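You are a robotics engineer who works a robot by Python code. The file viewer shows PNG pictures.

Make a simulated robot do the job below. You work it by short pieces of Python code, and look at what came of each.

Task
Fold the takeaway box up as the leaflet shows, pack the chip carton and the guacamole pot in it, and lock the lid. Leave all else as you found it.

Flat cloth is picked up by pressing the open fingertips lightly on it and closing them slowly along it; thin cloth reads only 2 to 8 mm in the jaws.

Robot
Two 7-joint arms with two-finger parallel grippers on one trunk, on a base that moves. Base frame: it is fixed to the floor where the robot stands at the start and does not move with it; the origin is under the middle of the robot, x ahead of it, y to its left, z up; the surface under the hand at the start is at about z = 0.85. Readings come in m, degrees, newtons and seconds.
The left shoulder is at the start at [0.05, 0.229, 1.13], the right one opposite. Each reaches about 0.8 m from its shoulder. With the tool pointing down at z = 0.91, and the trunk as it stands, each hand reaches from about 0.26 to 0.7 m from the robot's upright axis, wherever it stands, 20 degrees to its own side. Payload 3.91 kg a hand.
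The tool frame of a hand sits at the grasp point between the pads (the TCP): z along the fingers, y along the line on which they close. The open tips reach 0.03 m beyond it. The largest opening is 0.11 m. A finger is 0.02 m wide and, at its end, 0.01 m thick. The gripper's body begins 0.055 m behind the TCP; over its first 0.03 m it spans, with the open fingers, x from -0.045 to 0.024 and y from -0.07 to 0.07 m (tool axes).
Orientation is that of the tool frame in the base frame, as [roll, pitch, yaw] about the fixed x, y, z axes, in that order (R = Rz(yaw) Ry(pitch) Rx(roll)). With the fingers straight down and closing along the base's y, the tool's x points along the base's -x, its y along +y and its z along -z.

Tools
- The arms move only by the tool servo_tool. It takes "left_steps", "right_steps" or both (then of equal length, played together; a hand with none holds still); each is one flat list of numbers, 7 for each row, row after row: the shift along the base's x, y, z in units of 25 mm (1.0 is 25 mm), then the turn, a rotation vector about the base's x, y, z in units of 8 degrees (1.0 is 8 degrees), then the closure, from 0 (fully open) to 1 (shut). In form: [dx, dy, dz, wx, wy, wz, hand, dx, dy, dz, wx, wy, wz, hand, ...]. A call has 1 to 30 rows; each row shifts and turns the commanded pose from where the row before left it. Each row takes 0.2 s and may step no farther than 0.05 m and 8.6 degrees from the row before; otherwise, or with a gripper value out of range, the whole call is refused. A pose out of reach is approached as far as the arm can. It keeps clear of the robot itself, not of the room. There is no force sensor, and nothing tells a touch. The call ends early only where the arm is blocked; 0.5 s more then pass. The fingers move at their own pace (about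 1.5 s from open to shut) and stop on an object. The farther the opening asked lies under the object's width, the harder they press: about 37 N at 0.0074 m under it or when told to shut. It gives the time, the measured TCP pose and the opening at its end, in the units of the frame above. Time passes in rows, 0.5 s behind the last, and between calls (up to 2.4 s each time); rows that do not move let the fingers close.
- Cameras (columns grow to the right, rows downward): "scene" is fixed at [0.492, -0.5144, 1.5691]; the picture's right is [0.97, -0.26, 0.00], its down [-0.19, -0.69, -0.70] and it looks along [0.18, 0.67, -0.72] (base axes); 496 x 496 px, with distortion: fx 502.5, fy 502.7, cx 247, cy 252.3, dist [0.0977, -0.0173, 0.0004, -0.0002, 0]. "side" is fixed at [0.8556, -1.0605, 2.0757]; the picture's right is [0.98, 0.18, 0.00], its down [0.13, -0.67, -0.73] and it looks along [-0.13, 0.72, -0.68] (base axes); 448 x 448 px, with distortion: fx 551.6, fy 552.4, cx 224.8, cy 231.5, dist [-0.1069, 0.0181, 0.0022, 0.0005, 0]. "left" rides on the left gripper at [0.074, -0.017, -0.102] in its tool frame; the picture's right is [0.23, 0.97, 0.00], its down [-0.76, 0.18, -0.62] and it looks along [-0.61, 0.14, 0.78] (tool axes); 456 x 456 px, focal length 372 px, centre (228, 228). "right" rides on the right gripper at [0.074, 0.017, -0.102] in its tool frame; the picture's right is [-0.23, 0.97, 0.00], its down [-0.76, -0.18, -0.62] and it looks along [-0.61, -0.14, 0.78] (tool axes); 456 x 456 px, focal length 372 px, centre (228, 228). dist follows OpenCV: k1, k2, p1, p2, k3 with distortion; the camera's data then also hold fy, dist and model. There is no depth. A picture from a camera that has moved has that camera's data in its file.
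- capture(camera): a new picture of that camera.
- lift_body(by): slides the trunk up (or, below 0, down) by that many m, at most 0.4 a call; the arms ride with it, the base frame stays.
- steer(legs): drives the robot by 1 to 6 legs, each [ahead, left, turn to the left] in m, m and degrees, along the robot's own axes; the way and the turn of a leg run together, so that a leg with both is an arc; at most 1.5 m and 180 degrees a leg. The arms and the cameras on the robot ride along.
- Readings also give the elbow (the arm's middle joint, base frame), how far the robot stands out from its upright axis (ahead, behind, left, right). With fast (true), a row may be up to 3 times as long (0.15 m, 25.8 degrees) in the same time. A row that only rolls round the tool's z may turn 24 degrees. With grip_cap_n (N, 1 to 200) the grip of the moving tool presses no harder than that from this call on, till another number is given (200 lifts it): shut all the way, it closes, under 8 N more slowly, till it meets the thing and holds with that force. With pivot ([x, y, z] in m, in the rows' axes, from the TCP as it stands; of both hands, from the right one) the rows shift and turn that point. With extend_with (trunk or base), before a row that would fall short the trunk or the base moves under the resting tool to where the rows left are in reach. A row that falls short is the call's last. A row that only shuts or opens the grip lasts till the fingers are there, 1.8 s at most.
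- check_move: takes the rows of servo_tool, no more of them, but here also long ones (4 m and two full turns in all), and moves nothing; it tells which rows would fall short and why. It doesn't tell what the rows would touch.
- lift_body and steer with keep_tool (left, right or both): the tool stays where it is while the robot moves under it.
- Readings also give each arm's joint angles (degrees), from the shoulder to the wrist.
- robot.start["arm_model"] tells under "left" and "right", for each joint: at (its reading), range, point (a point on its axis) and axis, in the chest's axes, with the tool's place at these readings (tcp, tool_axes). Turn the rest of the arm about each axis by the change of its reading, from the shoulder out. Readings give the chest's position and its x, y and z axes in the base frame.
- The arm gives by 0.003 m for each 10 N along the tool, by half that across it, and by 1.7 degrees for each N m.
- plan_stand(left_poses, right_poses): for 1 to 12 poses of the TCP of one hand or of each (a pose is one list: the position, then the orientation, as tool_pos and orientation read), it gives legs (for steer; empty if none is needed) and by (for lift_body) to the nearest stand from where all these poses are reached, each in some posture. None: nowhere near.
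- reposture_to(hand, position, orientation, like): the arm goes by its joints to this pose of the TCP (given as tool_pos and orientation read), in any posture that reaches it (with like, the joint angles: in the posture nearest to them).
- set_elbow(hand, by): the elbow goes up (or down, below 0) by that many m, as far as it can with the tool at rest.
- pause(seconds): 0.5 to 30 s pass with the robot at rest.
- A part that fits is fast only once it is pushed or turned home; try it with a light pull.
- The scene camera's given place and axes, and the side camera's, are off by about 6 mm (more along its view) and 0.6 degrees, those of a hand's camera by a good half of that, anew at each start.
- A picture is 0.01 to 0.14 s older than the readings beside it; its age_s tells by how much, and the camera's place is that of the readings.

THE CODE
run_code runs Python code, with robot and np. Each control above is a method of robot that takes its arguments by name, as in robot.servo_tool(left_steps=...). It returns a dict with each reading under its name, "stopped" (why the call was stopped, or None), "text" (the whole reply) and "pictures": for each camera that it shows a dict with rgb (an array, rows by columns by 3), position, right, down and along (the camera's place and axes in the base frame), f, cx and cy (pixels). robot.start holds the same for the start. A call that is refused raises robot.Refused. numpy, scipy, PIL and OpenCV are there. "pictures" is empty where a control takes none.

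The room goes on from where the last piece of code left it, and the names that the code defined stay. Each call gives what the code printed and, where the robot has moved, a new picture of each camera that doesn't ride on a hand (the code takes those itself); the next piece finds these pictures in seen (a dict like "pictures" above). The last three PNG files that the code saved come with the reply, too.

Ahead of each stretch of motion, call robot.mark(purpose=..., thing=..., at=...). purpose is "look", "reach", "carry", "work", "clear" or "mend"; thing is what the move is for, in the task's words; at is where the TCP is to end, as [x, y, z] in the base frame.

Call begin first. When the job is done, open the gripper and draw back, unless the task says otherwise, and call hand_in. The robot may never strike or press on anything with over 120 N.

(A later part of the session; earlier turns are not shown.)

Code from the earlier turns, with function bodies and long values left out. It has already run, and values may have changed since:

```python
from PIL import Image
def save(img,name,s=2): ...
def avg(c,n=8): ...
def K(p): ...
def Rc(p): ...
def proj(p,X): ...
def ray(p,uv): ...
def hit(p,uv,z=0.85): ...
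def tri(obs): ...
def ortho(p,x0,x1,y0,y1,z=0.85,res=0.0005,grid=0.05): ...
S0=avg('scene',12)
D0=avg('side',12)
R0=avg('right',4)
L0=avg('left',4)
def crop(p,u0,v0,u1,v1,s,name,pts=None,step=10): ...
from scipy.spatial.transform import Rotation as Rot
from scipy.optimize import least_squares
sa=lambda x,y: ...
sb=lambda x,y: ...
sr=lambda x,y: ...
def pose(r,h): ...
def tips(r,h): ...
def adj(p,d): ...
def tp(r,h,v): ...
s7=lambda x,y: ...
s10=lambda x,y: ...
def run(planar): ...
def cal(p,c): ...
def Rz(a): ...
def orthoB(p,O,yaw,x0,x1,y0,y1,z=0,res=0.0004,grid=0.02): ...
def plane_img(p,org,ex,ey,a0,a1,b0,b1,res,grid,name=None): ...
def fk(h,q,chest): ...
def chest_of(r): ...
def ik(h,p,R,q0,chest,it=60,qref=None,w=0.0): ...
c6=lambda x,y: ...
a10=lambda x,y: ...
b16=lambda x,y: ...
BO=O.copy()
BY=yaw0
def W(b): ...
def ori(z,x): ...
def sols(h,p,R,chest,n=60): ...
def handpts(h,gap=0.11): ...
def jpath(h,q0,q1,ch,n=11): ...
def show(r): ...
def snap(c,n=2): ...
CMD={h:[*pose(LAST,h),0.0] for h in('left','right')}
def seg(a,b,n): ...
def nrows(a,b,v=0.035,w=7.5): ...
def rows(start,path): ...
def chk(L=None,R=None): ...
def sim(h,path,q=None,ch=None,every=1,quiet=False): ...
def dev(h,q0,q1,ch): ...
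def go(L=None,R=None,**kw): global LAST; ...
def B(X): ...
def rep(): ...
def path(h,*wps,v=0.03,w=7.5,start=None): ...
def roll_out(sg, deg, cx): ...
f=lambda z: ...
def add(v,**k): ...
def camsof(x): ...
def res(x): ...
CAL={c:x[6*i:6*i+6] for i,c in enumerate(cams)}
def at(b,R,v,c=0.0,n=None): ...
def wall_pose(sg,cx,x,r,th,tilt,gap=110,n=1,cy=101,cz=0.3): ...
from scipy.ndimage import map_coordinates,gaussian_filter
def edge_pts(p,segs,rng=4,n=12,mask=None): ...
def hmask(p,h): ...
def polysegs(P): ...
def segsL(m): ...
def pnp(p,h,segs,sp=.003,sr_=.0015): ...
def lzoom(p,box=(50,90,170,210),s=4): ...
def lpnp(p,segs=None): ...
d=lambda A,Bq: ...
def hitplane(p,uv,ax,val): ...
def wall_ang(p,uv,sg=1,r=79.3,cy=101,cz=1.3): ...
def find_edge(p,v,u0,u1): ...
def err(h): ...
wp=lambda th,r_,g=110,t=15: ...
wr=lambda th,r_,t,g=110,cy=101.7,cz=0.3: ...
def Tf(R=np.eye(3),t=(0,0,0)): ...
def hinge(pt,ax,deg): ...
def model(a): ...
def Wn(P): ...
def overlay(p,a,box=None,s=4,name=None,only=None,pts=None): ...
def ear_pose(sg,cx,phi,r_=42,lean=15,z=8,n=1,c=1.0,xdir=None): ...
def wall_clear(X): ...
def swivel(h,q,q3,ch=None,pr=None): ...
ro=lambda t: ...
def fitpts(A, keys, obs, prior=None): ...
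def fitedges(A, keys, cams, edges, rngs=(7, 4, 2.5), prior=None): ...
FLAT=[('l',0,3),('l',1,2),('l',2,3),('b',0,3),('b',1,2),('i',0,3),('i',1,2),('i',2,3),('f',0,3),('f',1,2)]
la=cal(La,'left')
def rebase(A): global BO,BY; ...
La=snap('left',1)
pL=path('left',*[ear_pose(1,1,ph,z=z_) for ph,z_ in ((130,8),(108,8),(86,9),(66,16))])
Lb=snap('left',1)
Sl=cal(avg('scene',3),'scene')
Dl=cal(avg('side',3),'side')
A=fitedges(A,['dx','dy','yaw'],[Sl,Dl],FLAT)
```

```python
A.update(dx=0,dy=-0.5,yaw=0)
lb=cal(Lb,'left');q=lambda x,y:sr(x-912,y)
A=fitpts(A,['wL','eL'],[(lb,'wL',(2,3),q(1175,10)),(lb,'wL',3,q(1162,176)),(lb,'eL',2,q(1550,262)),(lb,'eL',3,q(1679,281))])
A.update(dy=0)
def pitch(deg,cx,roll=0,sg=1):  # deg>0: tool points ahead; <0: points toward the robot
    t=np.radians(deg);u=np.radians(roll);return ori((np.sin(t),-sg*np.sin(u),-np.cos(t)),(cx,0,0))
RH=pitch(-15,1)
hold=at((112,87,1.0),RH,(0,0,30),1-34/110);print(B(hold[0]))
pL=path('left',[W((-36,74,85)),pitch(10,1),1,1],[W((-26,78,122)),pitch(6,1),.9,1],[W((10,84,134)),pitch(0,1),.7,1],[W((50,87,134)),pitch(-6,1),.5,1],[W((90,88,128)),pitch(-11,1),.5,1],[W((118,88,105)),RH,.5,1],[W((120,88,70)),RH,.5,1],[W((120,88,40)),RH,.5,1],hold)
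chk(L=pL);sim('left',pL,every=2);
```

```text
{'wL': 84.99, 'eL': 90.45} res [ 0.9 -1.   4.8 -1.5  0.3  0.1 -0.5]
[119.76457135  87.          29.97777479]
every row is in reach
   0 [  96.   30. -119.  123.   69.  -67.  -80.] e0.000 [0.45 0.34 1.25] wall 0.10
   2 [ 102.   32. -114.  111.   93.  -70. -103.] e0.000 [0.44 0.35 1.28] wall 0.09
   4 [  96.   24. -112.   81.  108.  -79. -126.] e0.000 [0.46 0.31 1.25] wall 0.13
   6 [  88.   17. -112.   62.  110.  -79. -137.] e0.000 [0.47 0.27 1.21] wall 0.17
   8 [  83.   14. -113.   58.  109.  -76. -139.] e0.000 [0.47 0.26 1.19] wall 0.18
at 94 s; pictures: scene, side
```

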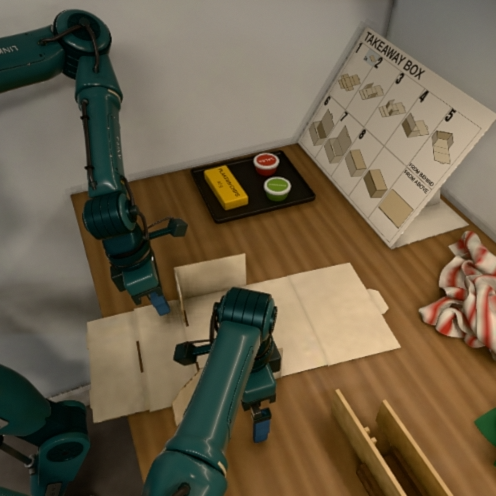

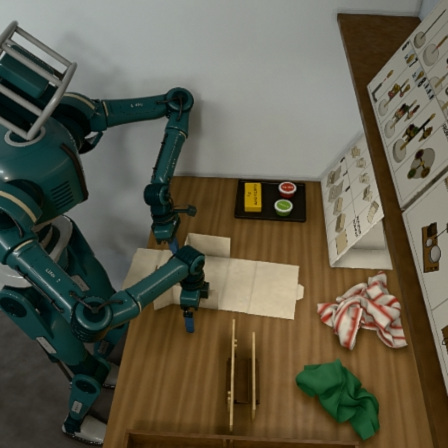

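```python
RH=pitch(-18,1);cg=1-46/110
hold=at((107,101.3,5.6),RH,(0,0,30),cg);print(B(hold[0]))
ax=lambda d,y=103:[hold[0]-RH[:,2]*d/1000+Rz(BY)@np.array([0,(y-101.3)/1000,0]),RH,cg,1]
pL=path('left',[W((-36,76,84)),pitch(10,1),1,1],[W((-26,84,120)),pitch(5,1),.9,1],[W((10,95,132)),pitch(-1,1),.7,1],[W((50,102,133)),pitch(-7,1),cg,1],[W((88,104,128)),pitch(-13,1),cg,1],[W((112,104,108)),RH,cg,1],[W((116,104,75)),RH,cg,1],[W((116,103,48)),RH,cg,1],hold+[2])
c=chk(L=pL);sim('left',pL,every=3)
robot.mark(purpose='reach',thing='left side wall of the box',at=list(hold[0]))
if 'every row' in c['text']:
    go(L=pL)
    La=snap('left',1);overlay(cal(La,'left'),A,None,2,'l.png')
```

```text
[116.27050983 101.3         34.13169549]
every row is in reach
   0 [  96.   30. -119.  123.   69.  -66.  -80.] e0.000 [0.45 0.35 1.25] wall 0.10
   3 [ 100.   31. -114.   97.  103.  -74. -118.] e0.000 [0.44 0.35 1.27] wall 0.09
   6 [  88.   18. -113.   62.  112.  -82. -139.] e0.000 [0.47 0.28 1.21] wall 0.16
   9 [  84.   15. -114.   57.  111.  -79. -142.] e0.000 [0.47 0.27 1.19] wall 0.18
L box [117.1 102.   34.5] err [0.8 0.7 0.4] [-0.   0.2 -0. ] gap 0.0459 q [  83.   16. -111.   57.  109.  -81. -141.] el [0.47 0.27 1.18]
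R box [  67.1 -130.5   31.1] err [ 0.4 -1.   3.6] [ 0.7 -0.6 -0. ] gap 0.1099 q [  63.   28.  -81.   89. -114.   85. -123.] el [ 0.42 -0.38  1.1 ]
t 96.5 chest [0.1187, -0.0253, 1.2282]
at 97 s; pictures: scene, side, l.png
```

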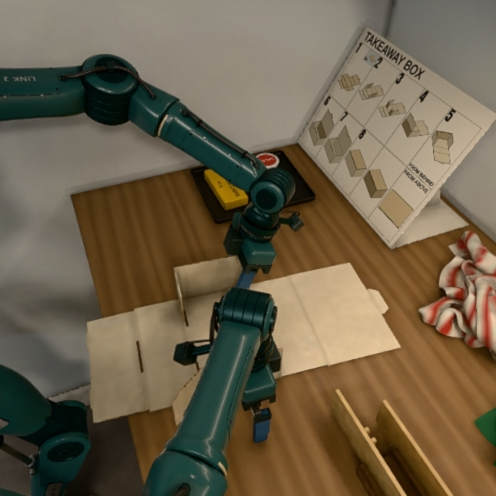

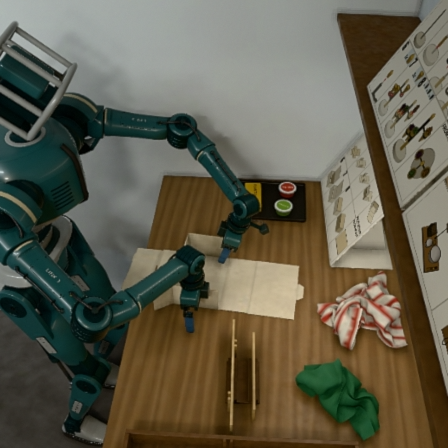

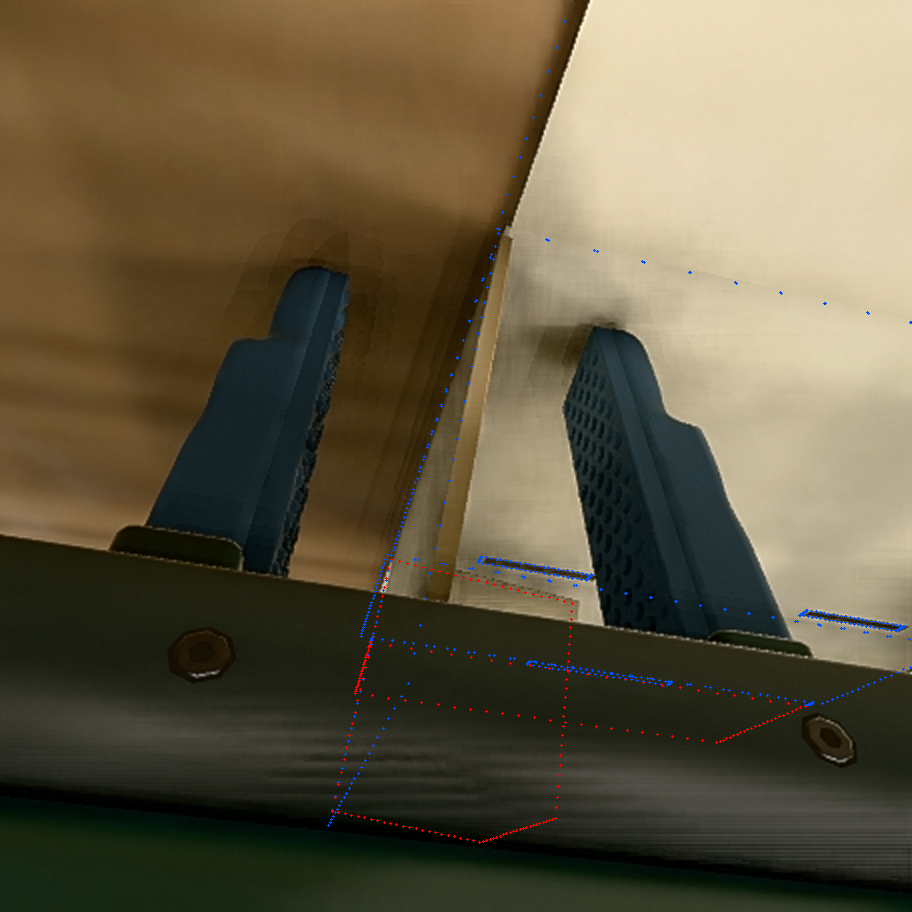

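```python
hold=at((106.5,99.3,5.4),RH,(0,0,30),0.72)
robot.mark(purpose='reach',thing='left side wall of the box',at=list(hold[0]))
go(L=path('left',hold+[1],[hold[0],RH,1.0,1]))
rr=lambda t:roll_out(-1,t,-1)
app=[[W((67,-130,62)),rr(0),0.05,1],[W((65,-130,100)),rr(0),0.3,1],[W((52,-134,124)),rr(2),.7,1],[W((30,-148,122)),rr(4),1,1],[W((12,-156,96)),rr(6),1,1],[W((2,-157,64)),rr(8),1,1],ear_pose(-1,-1,-52,lean=12)]
fold=[ear_pose(-1,-1,ph,lean=l,z=9) for ph,l in ((-34,13),(-16,15),(2,15),(20,15),(38,15),(56,15),(74,15),(92,15),(108,15),(122,15),(134,15),(143,15))]
pR=path('right',*app,*fold)
for a,b in zip([CMD['right']]+pR,pR): print(B(b[0]).round(),round(np.linalg.norm(b[0]-a[0])*1000),round(np.degrees(Rot.from_matrix(b[1]@a[1].T).magnitude()),1))
c=chk(R=pR);sim('right',pR,every=3)
La=snap('left',1);overlay(cal(La,'left'),dict(A,wL=90),None,2,'l.png')
```

```text
L box [115.9  99.6  34.3] err [0.2 0.3 0.4] [-0.   0.2 -0. ] gap 0.0023 q [  83.   16. -111.   57.  109.  -81. -141.] el [0.47 0.27 1.18]
R box [  67.1 -130.5   31.1] err [ 0.4 -1.   3.6] [ 0.7 -0.5 -0. ] gap 0.1099 q [  63.   28.  -81.   89. -114.   85. -123.] el [ 0.42 -0.38  1.1 ]
t 97.4 chest [0.1187, -0.0253, 1.2282]
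[  67. -130.   62.] 35 2.0
[  65. -130.  100.] 38 0.0
[  52. -134.  124.] 28 2.0
[  30. -148.  122.] 26 2.0
[  12. -156.   96.] 33 2.0
[   2. -157.   64.] 34 2.0
[  -7. -148.   37.] 30 9.4
[ -21. -143.   38.] 14 4.0
[ -32. -133.   38.] 15 4.8
[ -40. -119.   38.] 16 4.6
[ -44. -107.   38.] 12 4.6
[-44. -93.  38.] 14 4.6
[-39. -79.  38.] 15 4.7
[-29. -67.  38.] 16 4.7
[-15. -59.  38.] 16 4.8
[ -4. -56.  38.] 11 4.3
[  6. -55.  38.] 10 3.7
[ 16. -56.  38.] 10 3.1
[ 23. -59.  38.] 8 2.3
every row is in reach
   0 [  66.   28.  -80.   91. -111.   89. -120.] e0.000 [ 0.43 -0.38  1.12] wall 0.82
   3 [  68.   37.  -74.  106. -105.   93. -116.] e0.000 [ 0.41 -0.42  1.13] wall 0.86
   6 [  58.   37.  -78.  102. -104.   86. -121.] e0.000 [ 0.39 -0.43  1.1 ] wall 0.86
   9 [  53.   42.  -78.  116. -115.   75. -111.] e0.000 [ 0.37 -0.45  1.09] wall 0.87
   12 [  54.   33.  -83.  119. -134.   83.  -97.] e0.000 [ 0.39 -0.41  1.07] wall 0.83
   15 [  59.   19.  -86.  106. -134.   94.  -97.] e0.000 [ 0.43 -0.34  1.08] wall 0.77
   18 [  62.   14.  -86.   94. -128.   99. -104.] e0.000 [ 0.44 -0.31  1.09] wall 0.75
at 97 s; pictures: scene, side, l.png
```

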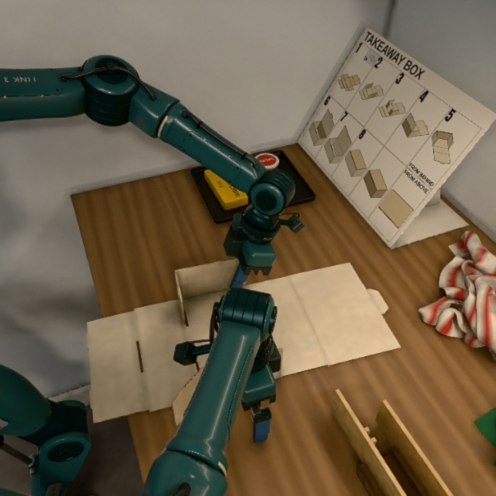

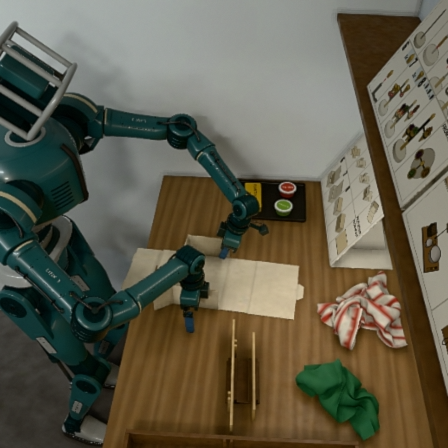

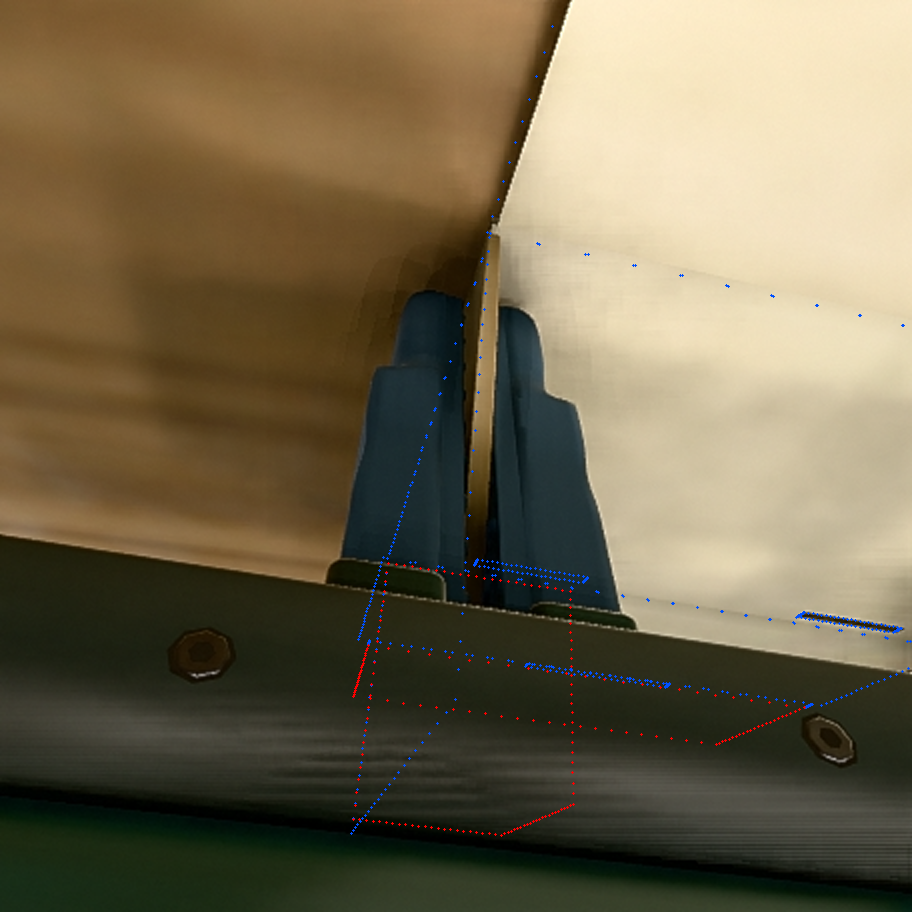

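```python
app=[[W((67,-130,62)),rr(0),0.05,1],[W((65,-130,100)),rr(0),0.3,1],[W((52,-134,124)),rr(2),.7,1],[W((30,-148,122)),rr(4),1,1],[W((12,-156,96)),ear_pose(-1,-1,-40,lean=7)[1],1,1],[W((2,-157,64)),ear_pose(-1,-1,-50,lean=10)[1],1,1],ear_pose(-1,-1,-52,lean=12,z=9)]
pR=path('right',*app,*fold)
robot.mark(purpose='work',thing='right ear of the box',at=list(pR[-1][0]))
go(R=pR)
Ra=snap('right',1);Sl=cal(avg('scene',3),'scene');Dl=cal(avg('side',3),'side')
A=fitedges(dict(A,wL=90),['dx','dy','yaw'],[Sl,Dl],FLAT)
overlay(cal(Ra,'right'),dict(A,eR=143),None,2,'r.png');overlay(Dl,dict(A,eR=143),(110,220,240,330),9,'b.png');
```

```text
L box [117.6  98.3  33.9] err [ 1.8 -1.  -0. ] [0.1 0.2 0.4] gap 0.0024 q [  82.   16. -111.   56.  109.  -80. -141.] el [0.47 0.27 1.19]
R box [ 21.8 -60.6  38.9] err [-1.  -1.6  0.9] [0.3 0.1 0.3] gap 0.0002 q [  62.   14.  -86.   95. -129.   99. -104.] el [ 0.44 -0.31  1.09]
t 101.6 chest [0.1208, -0.0247, 1.232]
{'dx': 2.15, 'dy': -1.23, 'yaw': 0.89} 178 med 0.2
at 102 s; pictures: scene, side, r.png, b.png
```

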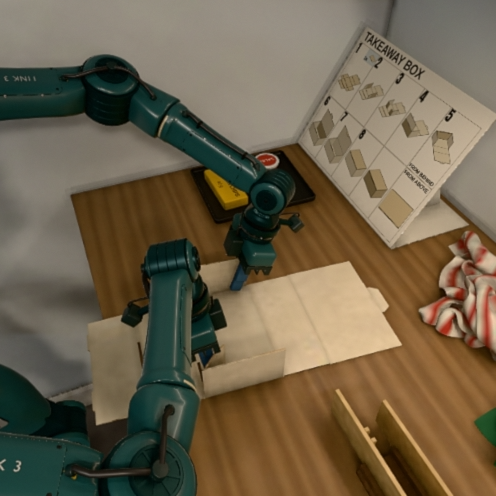

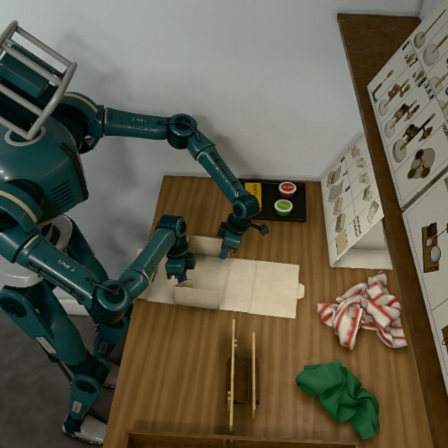

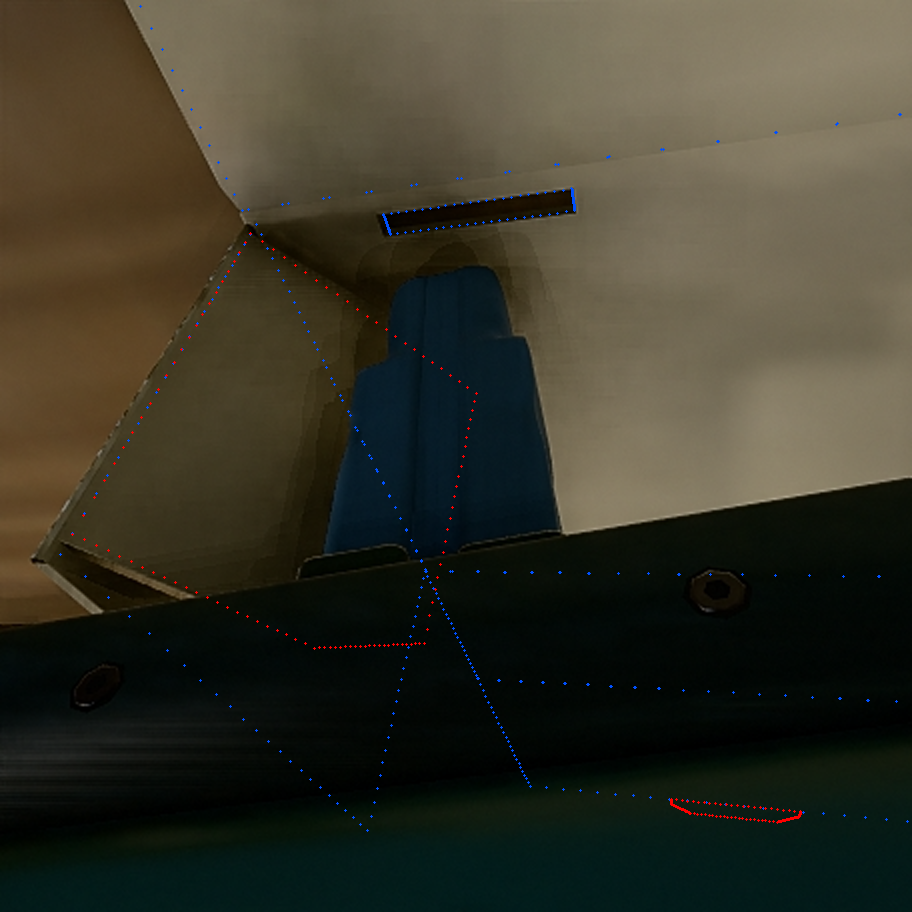

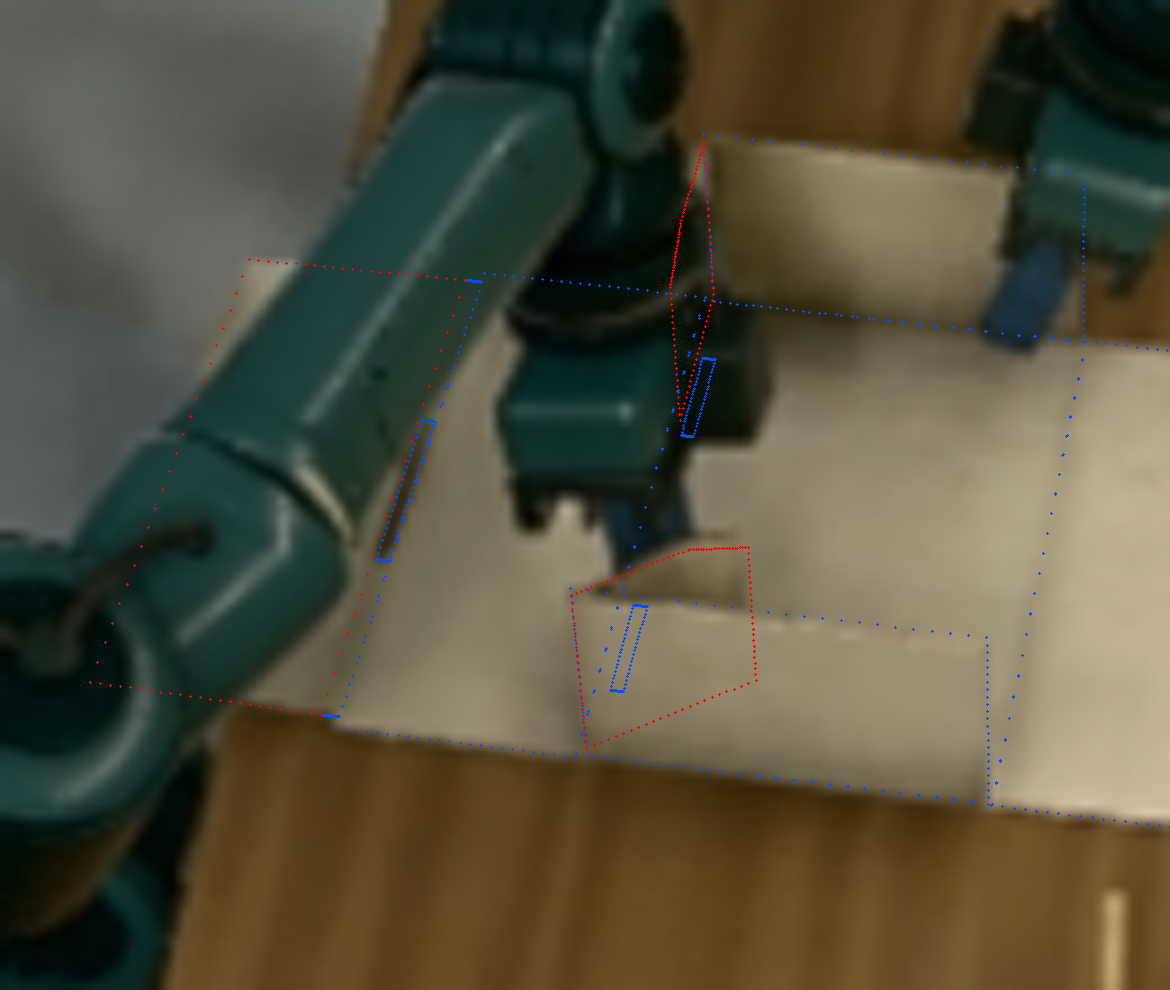

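```python
pR=path('right',ear_pose(-1,-1,150,z=9))
robot.mark(purpose='work',thing='right ear of the box',at=list(pR[-1][0]))
go(R=pR);LAST=robot.pause(seconds=10);rep()
Ra=snap('right',1)
pR=path('right',*[ear_pose(-1,-1,ph,z=z_) for ph,z_ in ((130,9),(108,9),(86,10),(64,16))])
robot.mark(purpose='clear',thing='right ear of the box',at=list(pR[-1][0]))
go(R=pR)
Rb=snap('right',1);Sl=cal(avg('scene',3),'scene');Dl=cal(avg('side',3),'side')
A=fitedges(A,['dx','dy','yaw'],[Sl,Dl],FLAT)
overlay(cal(Rb,'right'),dict(A,eR=85,dy=A['dy']-.5),None,2,'r.png');overlay(Sl,dict(A,eR=85),(130,230,310,420),6,'b.png');
```

```text
L box [117.5  98.3  33.9] err [ 1.7 -1.  -0. ] [0.1 0.2 0.4] gap 0.0024 q [  82.   16. -111.   56.  109.  -80. -141.] el [0.47 0.27 1.19]
R box [ 26.6 -63.1  37.9] err [-1.4 -1.  -0.1] [ 0.2 -0.   0. ] gap 0.0002 q [  62.   14.  -85.   92. -128.   99. -105.] el [ 0.44 -0.31  1.09]
t 102.3 chest [0.1207, -0.0247, 1.232]
L box [117.5  98.3  33.9] err [ 1.7 -1.  -0. ] [0.1 0.2 0.4] gap 0.0024 q [  82.   16. -111.   56.  109.  -80. -141.] el [0.47 0.27 1.19]
R box [ 26.8 -63.   37.8] err [-1.2 -0.9 -0.2] [ 0.2 -0.1  0. ] gap 0.0002 q [  62.   14.  -85.   92. -128.   99. -105.] el [ 0.44 -0.31  1.09]
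t 112.4 chest [0.1207, -0.0247, 1.232]
L box [117.2  98.3  33.9] err [ 1.4 -1.  -0. ] [0.1 0.3 0.1] gap 0.0024 q [  82.   16. -111.   56.  109.  -80. -141.] el [0.47 0.27 1.19]
R box [-36.3 -74.2  45.6] err [-1.  -0.6  0.6] [ 0.1  0.1 -0.2] gap 0.0002 q [  55.   31.  -84.  118. -135.   85.  -95.] el [ 0.4  -0.4   1.07]
t 113.7 chest [0.1207, -0.0247, 1.232]
{'dx': 0.72, 'dy': -0.22, 'yaw': 0.33} 204 med 0.2
at 114 s; pictures: scene, side, r.png, b.png
```

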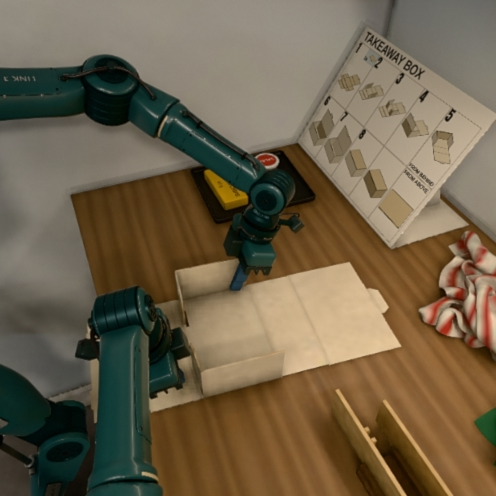

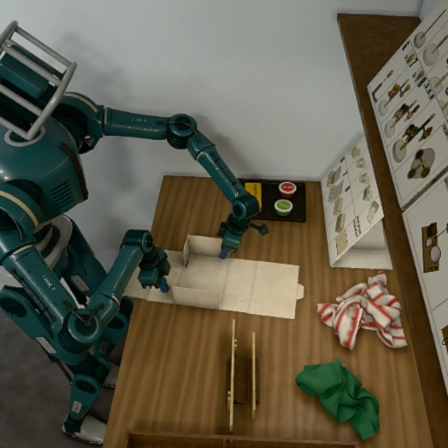

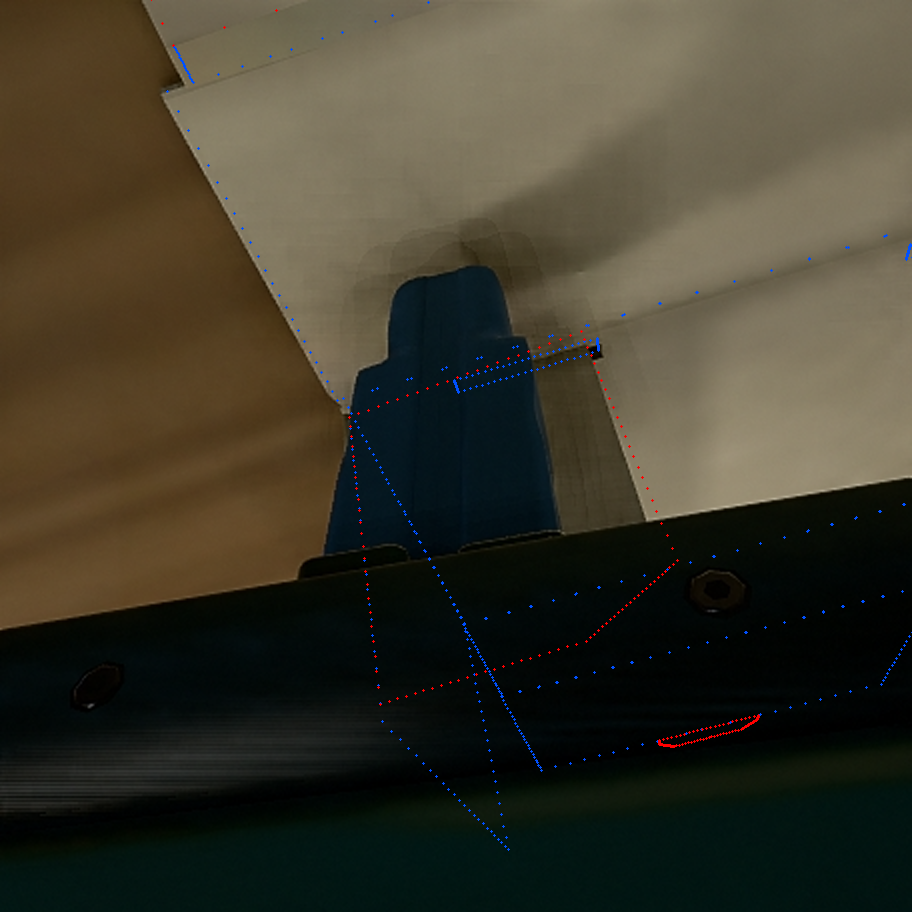

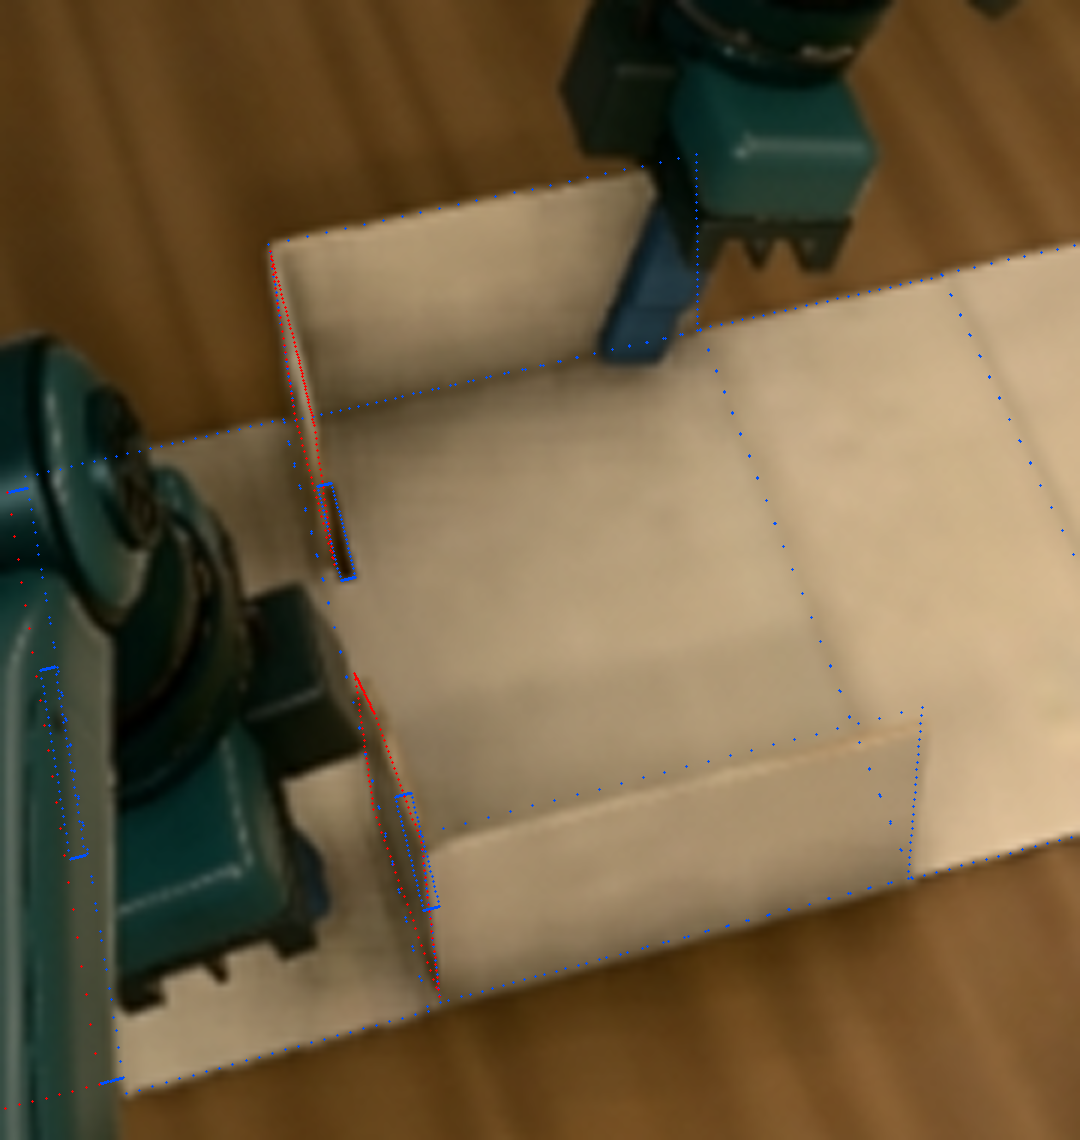

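```python
A['dy']-=0.5;A=rebase(A)
c6=lambda x,y:(130+(x+.5)/6-.5,230+(y+.5)/6-.5)
A=fitpts(A,['wR','eR'],[(Sl,'wR',2,c6(924,724)),(Sl,'wR',(2,3),c6(600,806)),(cal(Rb,'right'),'eR',4,sr(590,351))])
def finger(g,sides=(-1,1)):
    P=[]
    prof=[(0,30),(5,30),(7.5,29.2),(9.3,27.5),(10,25)]+[(10,z) for z in np.arange(24,10,-1.)]+[(15,z) for z in np.arange(10,-31,-1.)]+[(0,z) for z in np.arange(29,-31,-1.)]
    for s in sides:
        for x in np.arange(-10,10.1,2.5):
            P+=[(x,s*(g/2+y),z) for y,z in prof]
    return np.array(P,float)
def oriR(tau,sig,yawdeg=90):
    # tau: points ahead, sig: points to the left; yaw 90 = camera on the left, 0 = camera toward the robot
    Rl=Rot.from_euler('x',sig,degrees=True).as_matrix()@Rot.from_euler('y',-tau,degrees=True).as_matrix()@Rot.from_euler('z',-yawdeg,degrees=True).as_matrix()@np.diag([-1.,1,-1])
    return Rz(BY)@Rl
def RB(R): return Rz(BY).T@R
def tangent(R,g,pt,nrm):
    F=finger(g)@RB(R).T;i=np.argmax(F@(-np.array(nrm)));return [W(np.array(pt)-F[i]),R,1-g/110]
print(RB(oriR(0,35)).round(2))
w=np.radians(93);Rn=oriR(6,18,38)
nud=tangent(Rn,0,(16,-101.9-58*np.cos(w)-1.2,1.2+58*np.sin(w)),(0,-np.sin(w),-np.cos(w)));print(B(nud[0]))
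def sh(p,d,n=1,c=None): return [p[0]+Rz(BY)@np.array(d)/1000,p[1],p[2] if c is None else c,n]
SG=35;RK=oriR(0,SG);hook=at((-137,-87,-18),RK,(10,0,30),1,1);print(B(hook[0]))
back=lambda p,d,n=1:[p[0]-p[1][:,2]*d/1000,p[1],p[2],n]
p1=path('right',[W((-36,-100,55)),oriR(12,8,7),1,1],[W((-28,-126,68)),oriR(10,10,14),1,1],[W((-8,-138,80)),oriR(8,13,21),1,1],[W((8,-136,86)),oriR(7,16,29),1,1],sh(nud,(0,-8,0))[:1]+[oriR(6,18,36),1,1],nud+[1],nud+[1])
p2=path('right',[W((0,-136,88)),oriR(5,20,45),1,1],[W((-137,-136,40)),oriR(0,33,85),1,6],back(hook,30),hook[:3]+[2],start=p1[-1])
pR=p1+p2
def steps(h,P):
    for a,b in zip([CMD[h]]+P,P): print(B(b[0]).round(),'tip',B(b[0]+b[1][:,2]*.03).round(),round(np.linalg.norm(b[0]-a[0])*1000),round(np.degrees(Rot.from_matrix(b[1]@a[1].T).magnitude()),1),round(110*(1-b[2]),1))
steps('right',pR);chk(R=pR);qh=sim('right',pR,every=3)
```

```text
frame [ 0.519  -0.001   0.8512] 1.63
{'wR': 236.65, 'eR': 289.99} res [-12.4  25.   20.1 -17.7  11.6]
[[-0.    1.    0.  ]
 [ 0.82  0.    0.57]
 [ 0.57  0.   -0.82]]
[  15.26812074 -121.41062663   81.17834272]
[-137.         -112.39881353    0.83879697]
[ -36. -100.   55.] tip [-30. -96.  26.] 29 7.3 0.0
[ -28. -126.   68.] tip [ -23. -121.   39.] 30 7.9 0.0
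[  -8. -138.   80.] tip [  -4. -131.   51.] 26 8.3 0.0
[   8. -136.   86.] tip [  12. -128.   57.] 17 9.0 0.0
[  15. -129.   81.] tip [  18. -120.   53.] 11 7.6 0.0
[  15. -121.   81.] tip [  18. -112.   53.] 8 2.0 0.0
[  15. -121.   81.] tip [  18. -112.   53.] 0 0.0 0.0
[  -0. -136.   88.] tip [   3. -126.   60.] 22 7.5 0.0
[ -23. -136.   80.] tip [ -21. -125.   52.] 24 7.1 0.0
[ -46. -136.   72.] tip [ -44. -124.   45.] 24 7.1 0.0
[ -69. -136.   64.] tip [ -68. -123.   37.] 24 7.1 0.0
[ -91. -136.   56.] tip [ -91. -122.   30.] 24 7.1 0.0
[-114. -136.   48.] tip [-114. -121.   22.] 24 7.1 0.0
[-137. -136.   40.] tip [-137. -120.   15.] 24 7.1 0.0
[-137. -130.   25.] tip [-137. -112.    1.] 16 5.4 0.0
[-137. -121.   13.] tip [-137. -104.  -11.] 15 0.0 0.0
[-137. -112.    1.] tip [-137.  -95.  -24.] 15 0.0 0.0
every row is in reach
   0 [  54.   36.  -80.  121. -131.   84.  -93.] e0.000 [ 0.38 -0.42  1.08] wall 0.85
   3 [  54.   43.  -69.  115. -115.   78.  -87.] e0.000 [ 0.37 -0.45  1.1 ] wall 0.88
   6 [  53.   40.  -68.  112. -114.   78.  -79.] e0.000 [ 0.37 -0.44  1.09] wall 0.87
   9 [  43.   49.  -64.  122. -111.   73.  -60.] e0.000 [ 0.32 -0.48  1.08] wall 0.90
   12 [  31.   57.  -63.  130. -114.   62.  -42.] e0.000 [ 0.27 -0.5   1.08] wall 0.92
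   15 [  23.   56.  -64.  128. -118.   54.  -33.] e0.000 [ 0.25 -0.5   1.06] wall 0.91
   16 [  22.   53.  -65.  126. -121.   54.  -33.] e0.000 [ 0.25 -0.49  1.05] wall 0.90
at 114 s; pictures: scene, side
```

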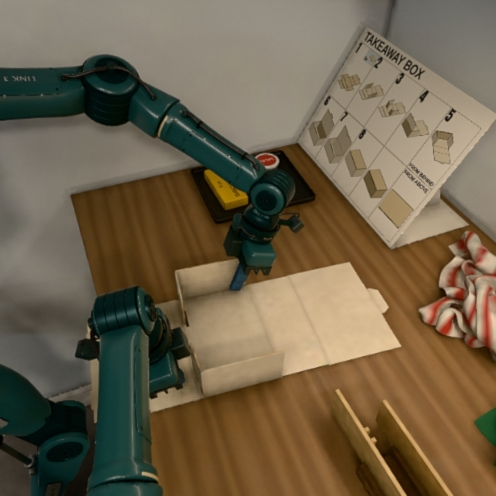

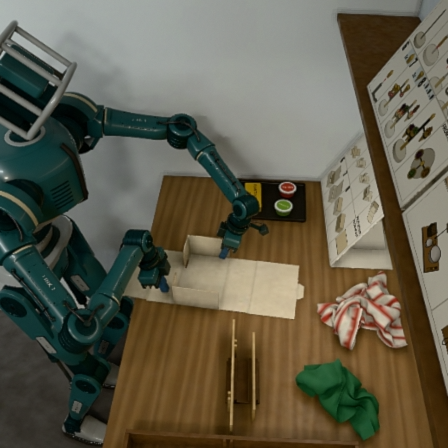

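```python
A.update(wR=87,eR=88)
A=fitpts(A,['wR','eR'],[(Sl,'wR',2,c6(924,724)),(Sl,'wR',(2,3),c6(600,806)),(cal(Rb,'right'),'eR',4,sr(590,351))])
p1=path('right',[W((-36,-100,55)),oriR(12,8,7),1,1],[W((-28,-126,68)),oriR(10,10,14),1,1],[W((-8,-138,80)),oriR(8,13,21),1,1],[W((8,-136,86)),oriR(7,15.5,28),1,1],sh(nud,(0,-7,0))[:1]+[oriR(6,18,35),1,1],nud+[1],nud+[1])
p2=path('right',[W((0,-136,88)),oriR(5,20,45),1,1],[W((-137,-138,44)),oriR(0,33,85),1,6],sh(hook,(0,-24,18)),sh(hook,(0,-16,0)),hook[:3]+[1],start=p1[-1])
robot.mark(purpose='work',thing='right side wall of the box',at=list(nud[0]))
go(R=p1)
Sa=cal(avg('scene',2),'scene');Da=cal(avg('side',2),'side')
robot.mark(purpose='reach',thing='front wall of the box',at=list(hook[0]))
go(R=p2)
Rb=snap('right',1);Sl=cal(avg('scene',3),'scene');Dl=cal(avg('side',3),'side')
A=fitedges(A,['dx','dy','yaw'],[Sl,Dl],FLAT)
overlay(cal(Rb,'right'),A,None,2,'r.png');overlay(Sl,dict(A,wR=90),(130,230,310,420),6,'b.png');overlay(Da,dict(A,wR=93),(110,220,240,330),9,'a.png');
```

```text
{'wR': 86.8, 'eR': 88.46} res [ 0.7 -0.1  0.1 -2.1  0.4]
L box [115.3 100.5  34.1] err [-0.3  1.1  0.2] [ 0.2  0.3 -0.1] gap 0.0024 q [  82.   16. -111.   56.  109.  -80. -141.] el [0.47 0.27 1.19]
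R box [  15.  -121.1   81.4] err [-0.3  0.3  0.2] [-0.3  0.1 -0.2] gap 0.0002 q [  52.   40.  -67.  112. -114.   79.  -79.] el [ 0.37 -0.44  1.09]
t 115.3 chest [0.1207, -0.0247, 1.2316]
L box [115.2 100.   34.2] err [-0.4  0.6  0.3] [ 0.1  0.2 -0. ] gap 0.0024 q [  82.   16. -111.   56.  109.  -80. -141.] el [0.47 0.27 1.19]
R box [-138.  -114.4   -0.8] err [-1.  -2.  -1.6] [ 0.2 -0.1  0.2] gap 0.0002 q [  21.   53.  -64.  126. -120.   54.  -34.] el [ 0.25 -0.49  1.05]
t 117.8 chest [0.1207, -0.0247, 1.2316]
{'dx': -0.31, 'dy': 1.54, 'yaw': -0.26} 236 med 0.2
at 118 s; pictures: scene, side, r.png, b.png, a.png
```

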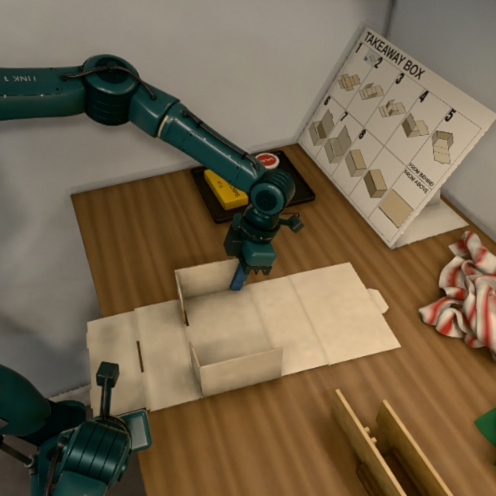

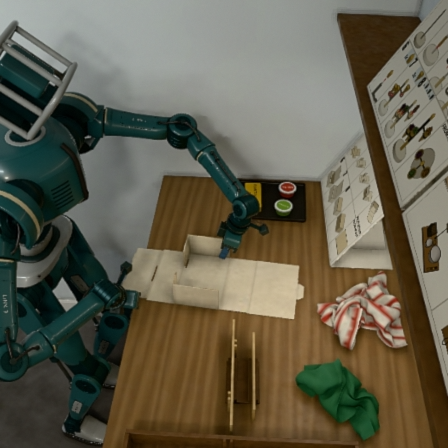

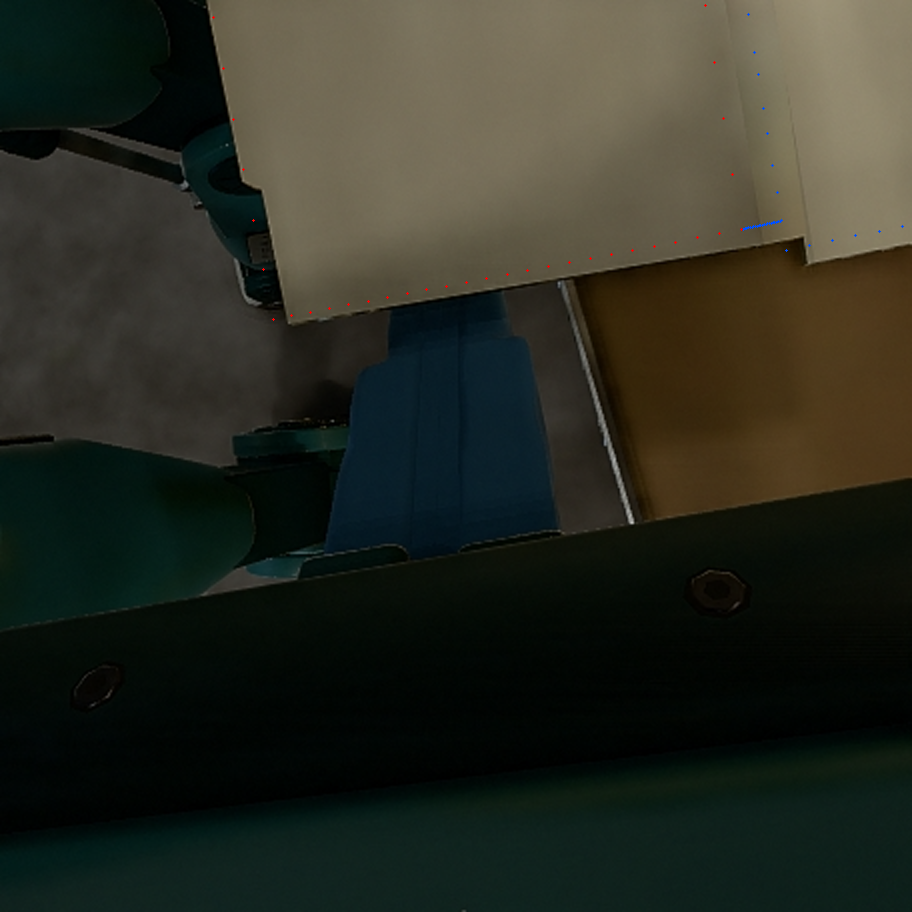

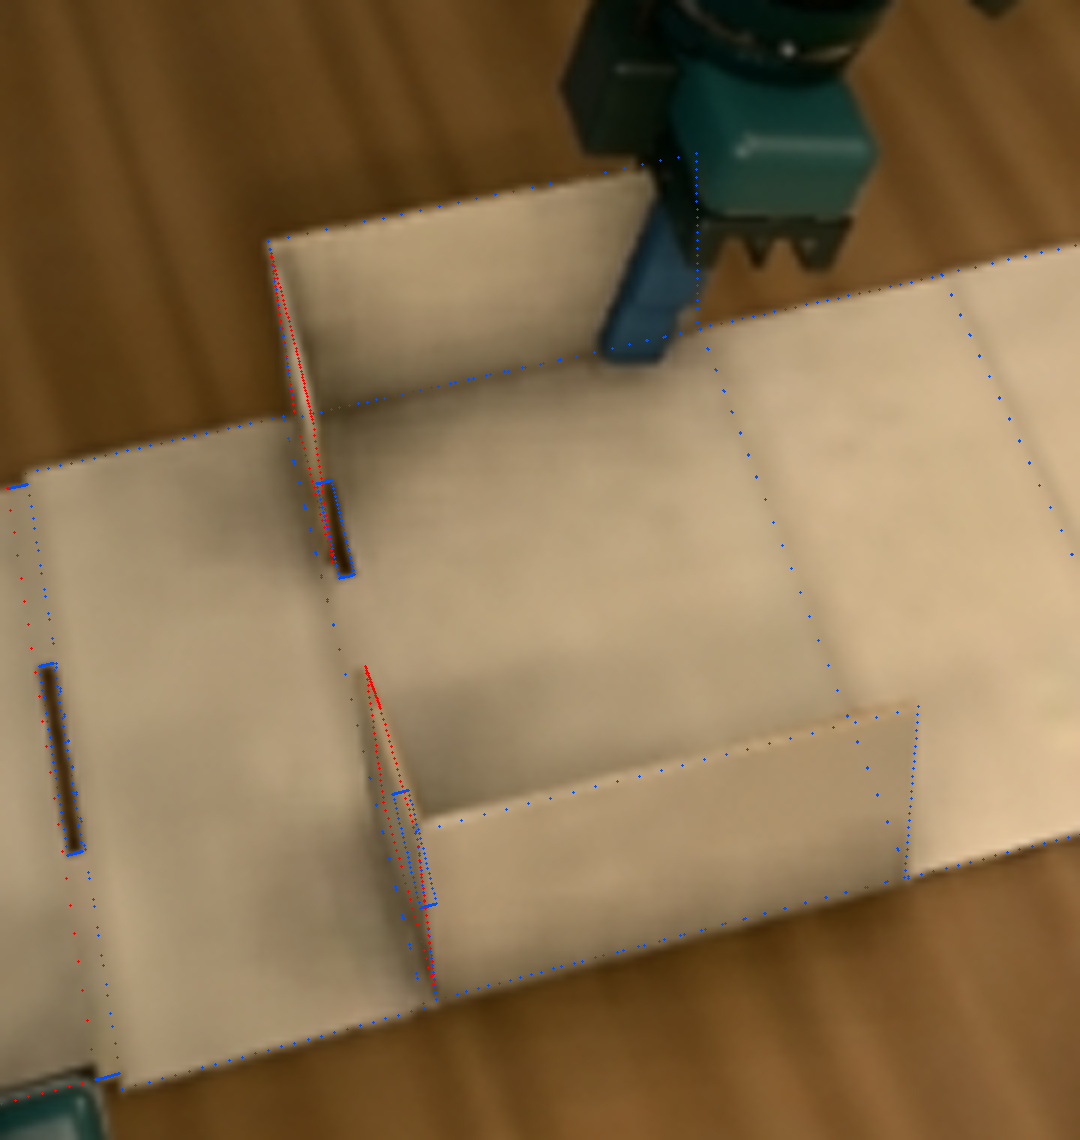

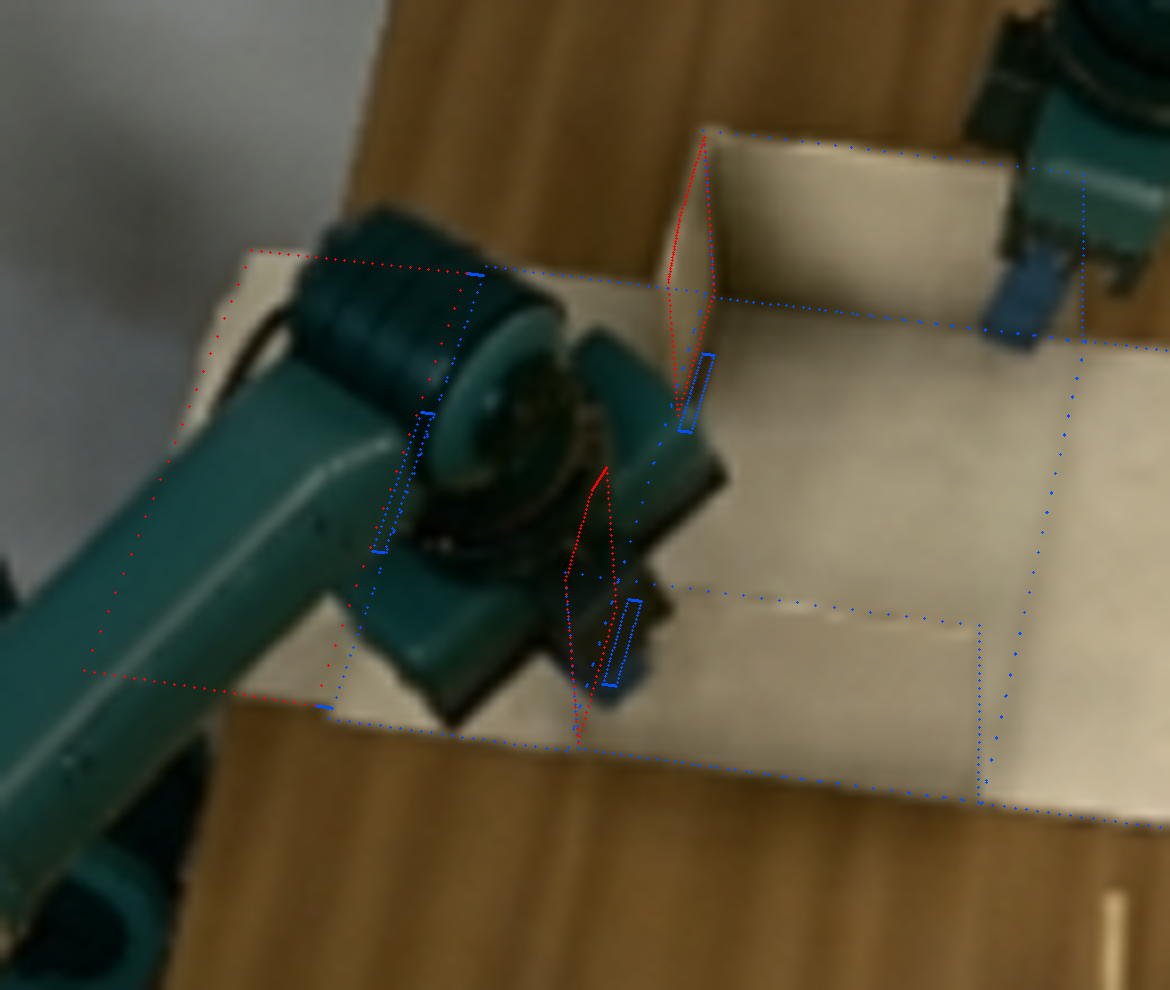

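```python
def nomcam(h):
    s=1 if h=='left' else -1
    p=L0 if h=='left' else R0;t,R=pose(robot.start,h)
    al=np.array([-.6080,s*.1412,.7813]);rt=np.array([s*.2262,.9741,0]);dn=np.cross(al,rt)
    return dict(position=np.array([.074,-s*.0172,-.102]),right=rt,down=dn,along=al,f=371.7,cx=228.,cy=228.)
for h,p in(('left',L0),('right',R0)):
    t,R=pose(robot.start,h);print((R.T@(p['position']-t)).round(4),(Rc(p)@R).round(4).tolist())
FP={'right':[((10,-55,30),(172,337)),((-10,-55,30),(211,411)),((10,55,30),(749,207)),((-10,55,30),(749,303)),((10,-40.1,30),(240,320)),((-10,-40.1,30),(277,400)),((10,40.1,30),(665,225)),((10,-27.6,30),(300,306)),((-10,-27.6,30),(333,386)),((10,27.6,30),(595,240))],
'left':[((10,-55,30),(168,237)),((-10,-55,30),(170,335)),((10,55,30),(750,359)),((-10,55,30),(708,434)),((10,-42.4,30),(239,252)),((10,42.4,30),(692,348)),((-10,42.4,30),(653,425)),((10,-27.5,30),(323,268)),((10,27.5,30),(620,332)),((-10,27.5,30),(585,411))]}
FL={'right':[((-10,-55),(130,608)),((-10,55),(865,485)),((10,0),(438,555))],'left':[((-10,-55),(43,538)),((-10,55),(803,655)),((10,0),(513,600))]}
CF={}
for h in FP:
    n=nomcam(h)
    def f(d):
        c=adj(n,d);o=[]
        for X,uv in FP[h]: o+=list((proj(c,np.array(X)/1000)-sr(*uv))/1.0)
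        for (xx,yy),uv in FL[h]:
            nr=np.cross(np.array([xx,yy,30])/1000-c['position'],np.array([xx,yy,0])/1000-c['position']);o.append(nr@ray(c,sr(*uv))/np.linalg.norm(nr)*372/1.5)
        return np.r_[o,d[:3]/.005,(d[3:]-CAL[h][3:])/.004]
    s=least_squares(f,np.zeros(6));CF[h]=s.x;print(h,s.x.round(4),CAL[h].round(4),s.fun.round(1))
def calf(p,h): return adj(p,CF[h])
rb=calf(Rb,'right')
Ah=fitpts(dict(A),['dx','dy','dz'],[(rb,'f',3,sr(807,265)),(rb,'i',3,sr(288,323)),(rb,'s',0,sr(803,237)),(rb,'i',0,sr(762,245))])
print(A)
```

```text
[ 0.0727 -0.0171 -0.1021] [[0.227, 0.974, 0.0023], [-0.7603, 0.1787, -0.6245], [-0.6086, 0.14, 0.781]]
[ 0.075   0.0153 -0.1017] [[-0.2259, 0.9741, -0.0002], [-0.7615, -0.1768, -0.6235], [-0.6075, -0.1407, 0.7818]]
right [-0.0002  0.0022  0.0071  0.0075 -0.0022 -0.0038] [ 0.0027  0.0041  0.0024  0.0053  0.     -0.0027] [-1.6 -1.8  0.9  1.7  0.5 -0.9 -0.3  1.7  0.1 -1.2  1.1  0.5 -0.9 -0.3  0.8 -1.   1.6  1.8 -1.2 -0.   0.   0.  -0.5 -0.   0.4  1.4  0.6 -0.5 -0.3]
left [-0.0028 -0.0018  0.0084 -0.0016 -0.0075 -0.0075] [-0.0012 -0.0008  0.0043 -0.0018  0.0048 -0.0032] [-0.2 -0.6 -0.6  0.5  1.3 -1.   0.1  1.6  1.5 -0.4  0.1 -1.8 -0.4  0.9  2.2  0.4 -0.5 -1.4 -0.4  1.5  1.5  1.2 -4.6 -0.6 -0.4  1.7  0.1 -3.1 -1.1]
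{'dx': -0.64, 'dy': 0.69, 'dz': -4.21} res [-0.1 -1.   0.7  4.3 -0.4 -1.6 -0.1 -1.4]
{'wL': 90, 'wR': 86.8, 'eR': 88.46, 'eL': 90.45, 'dx': -0.31, 'dy': 1.54, 'yaw': -0.26}
at 118 s; pictures: none, as the robot has not moved
```

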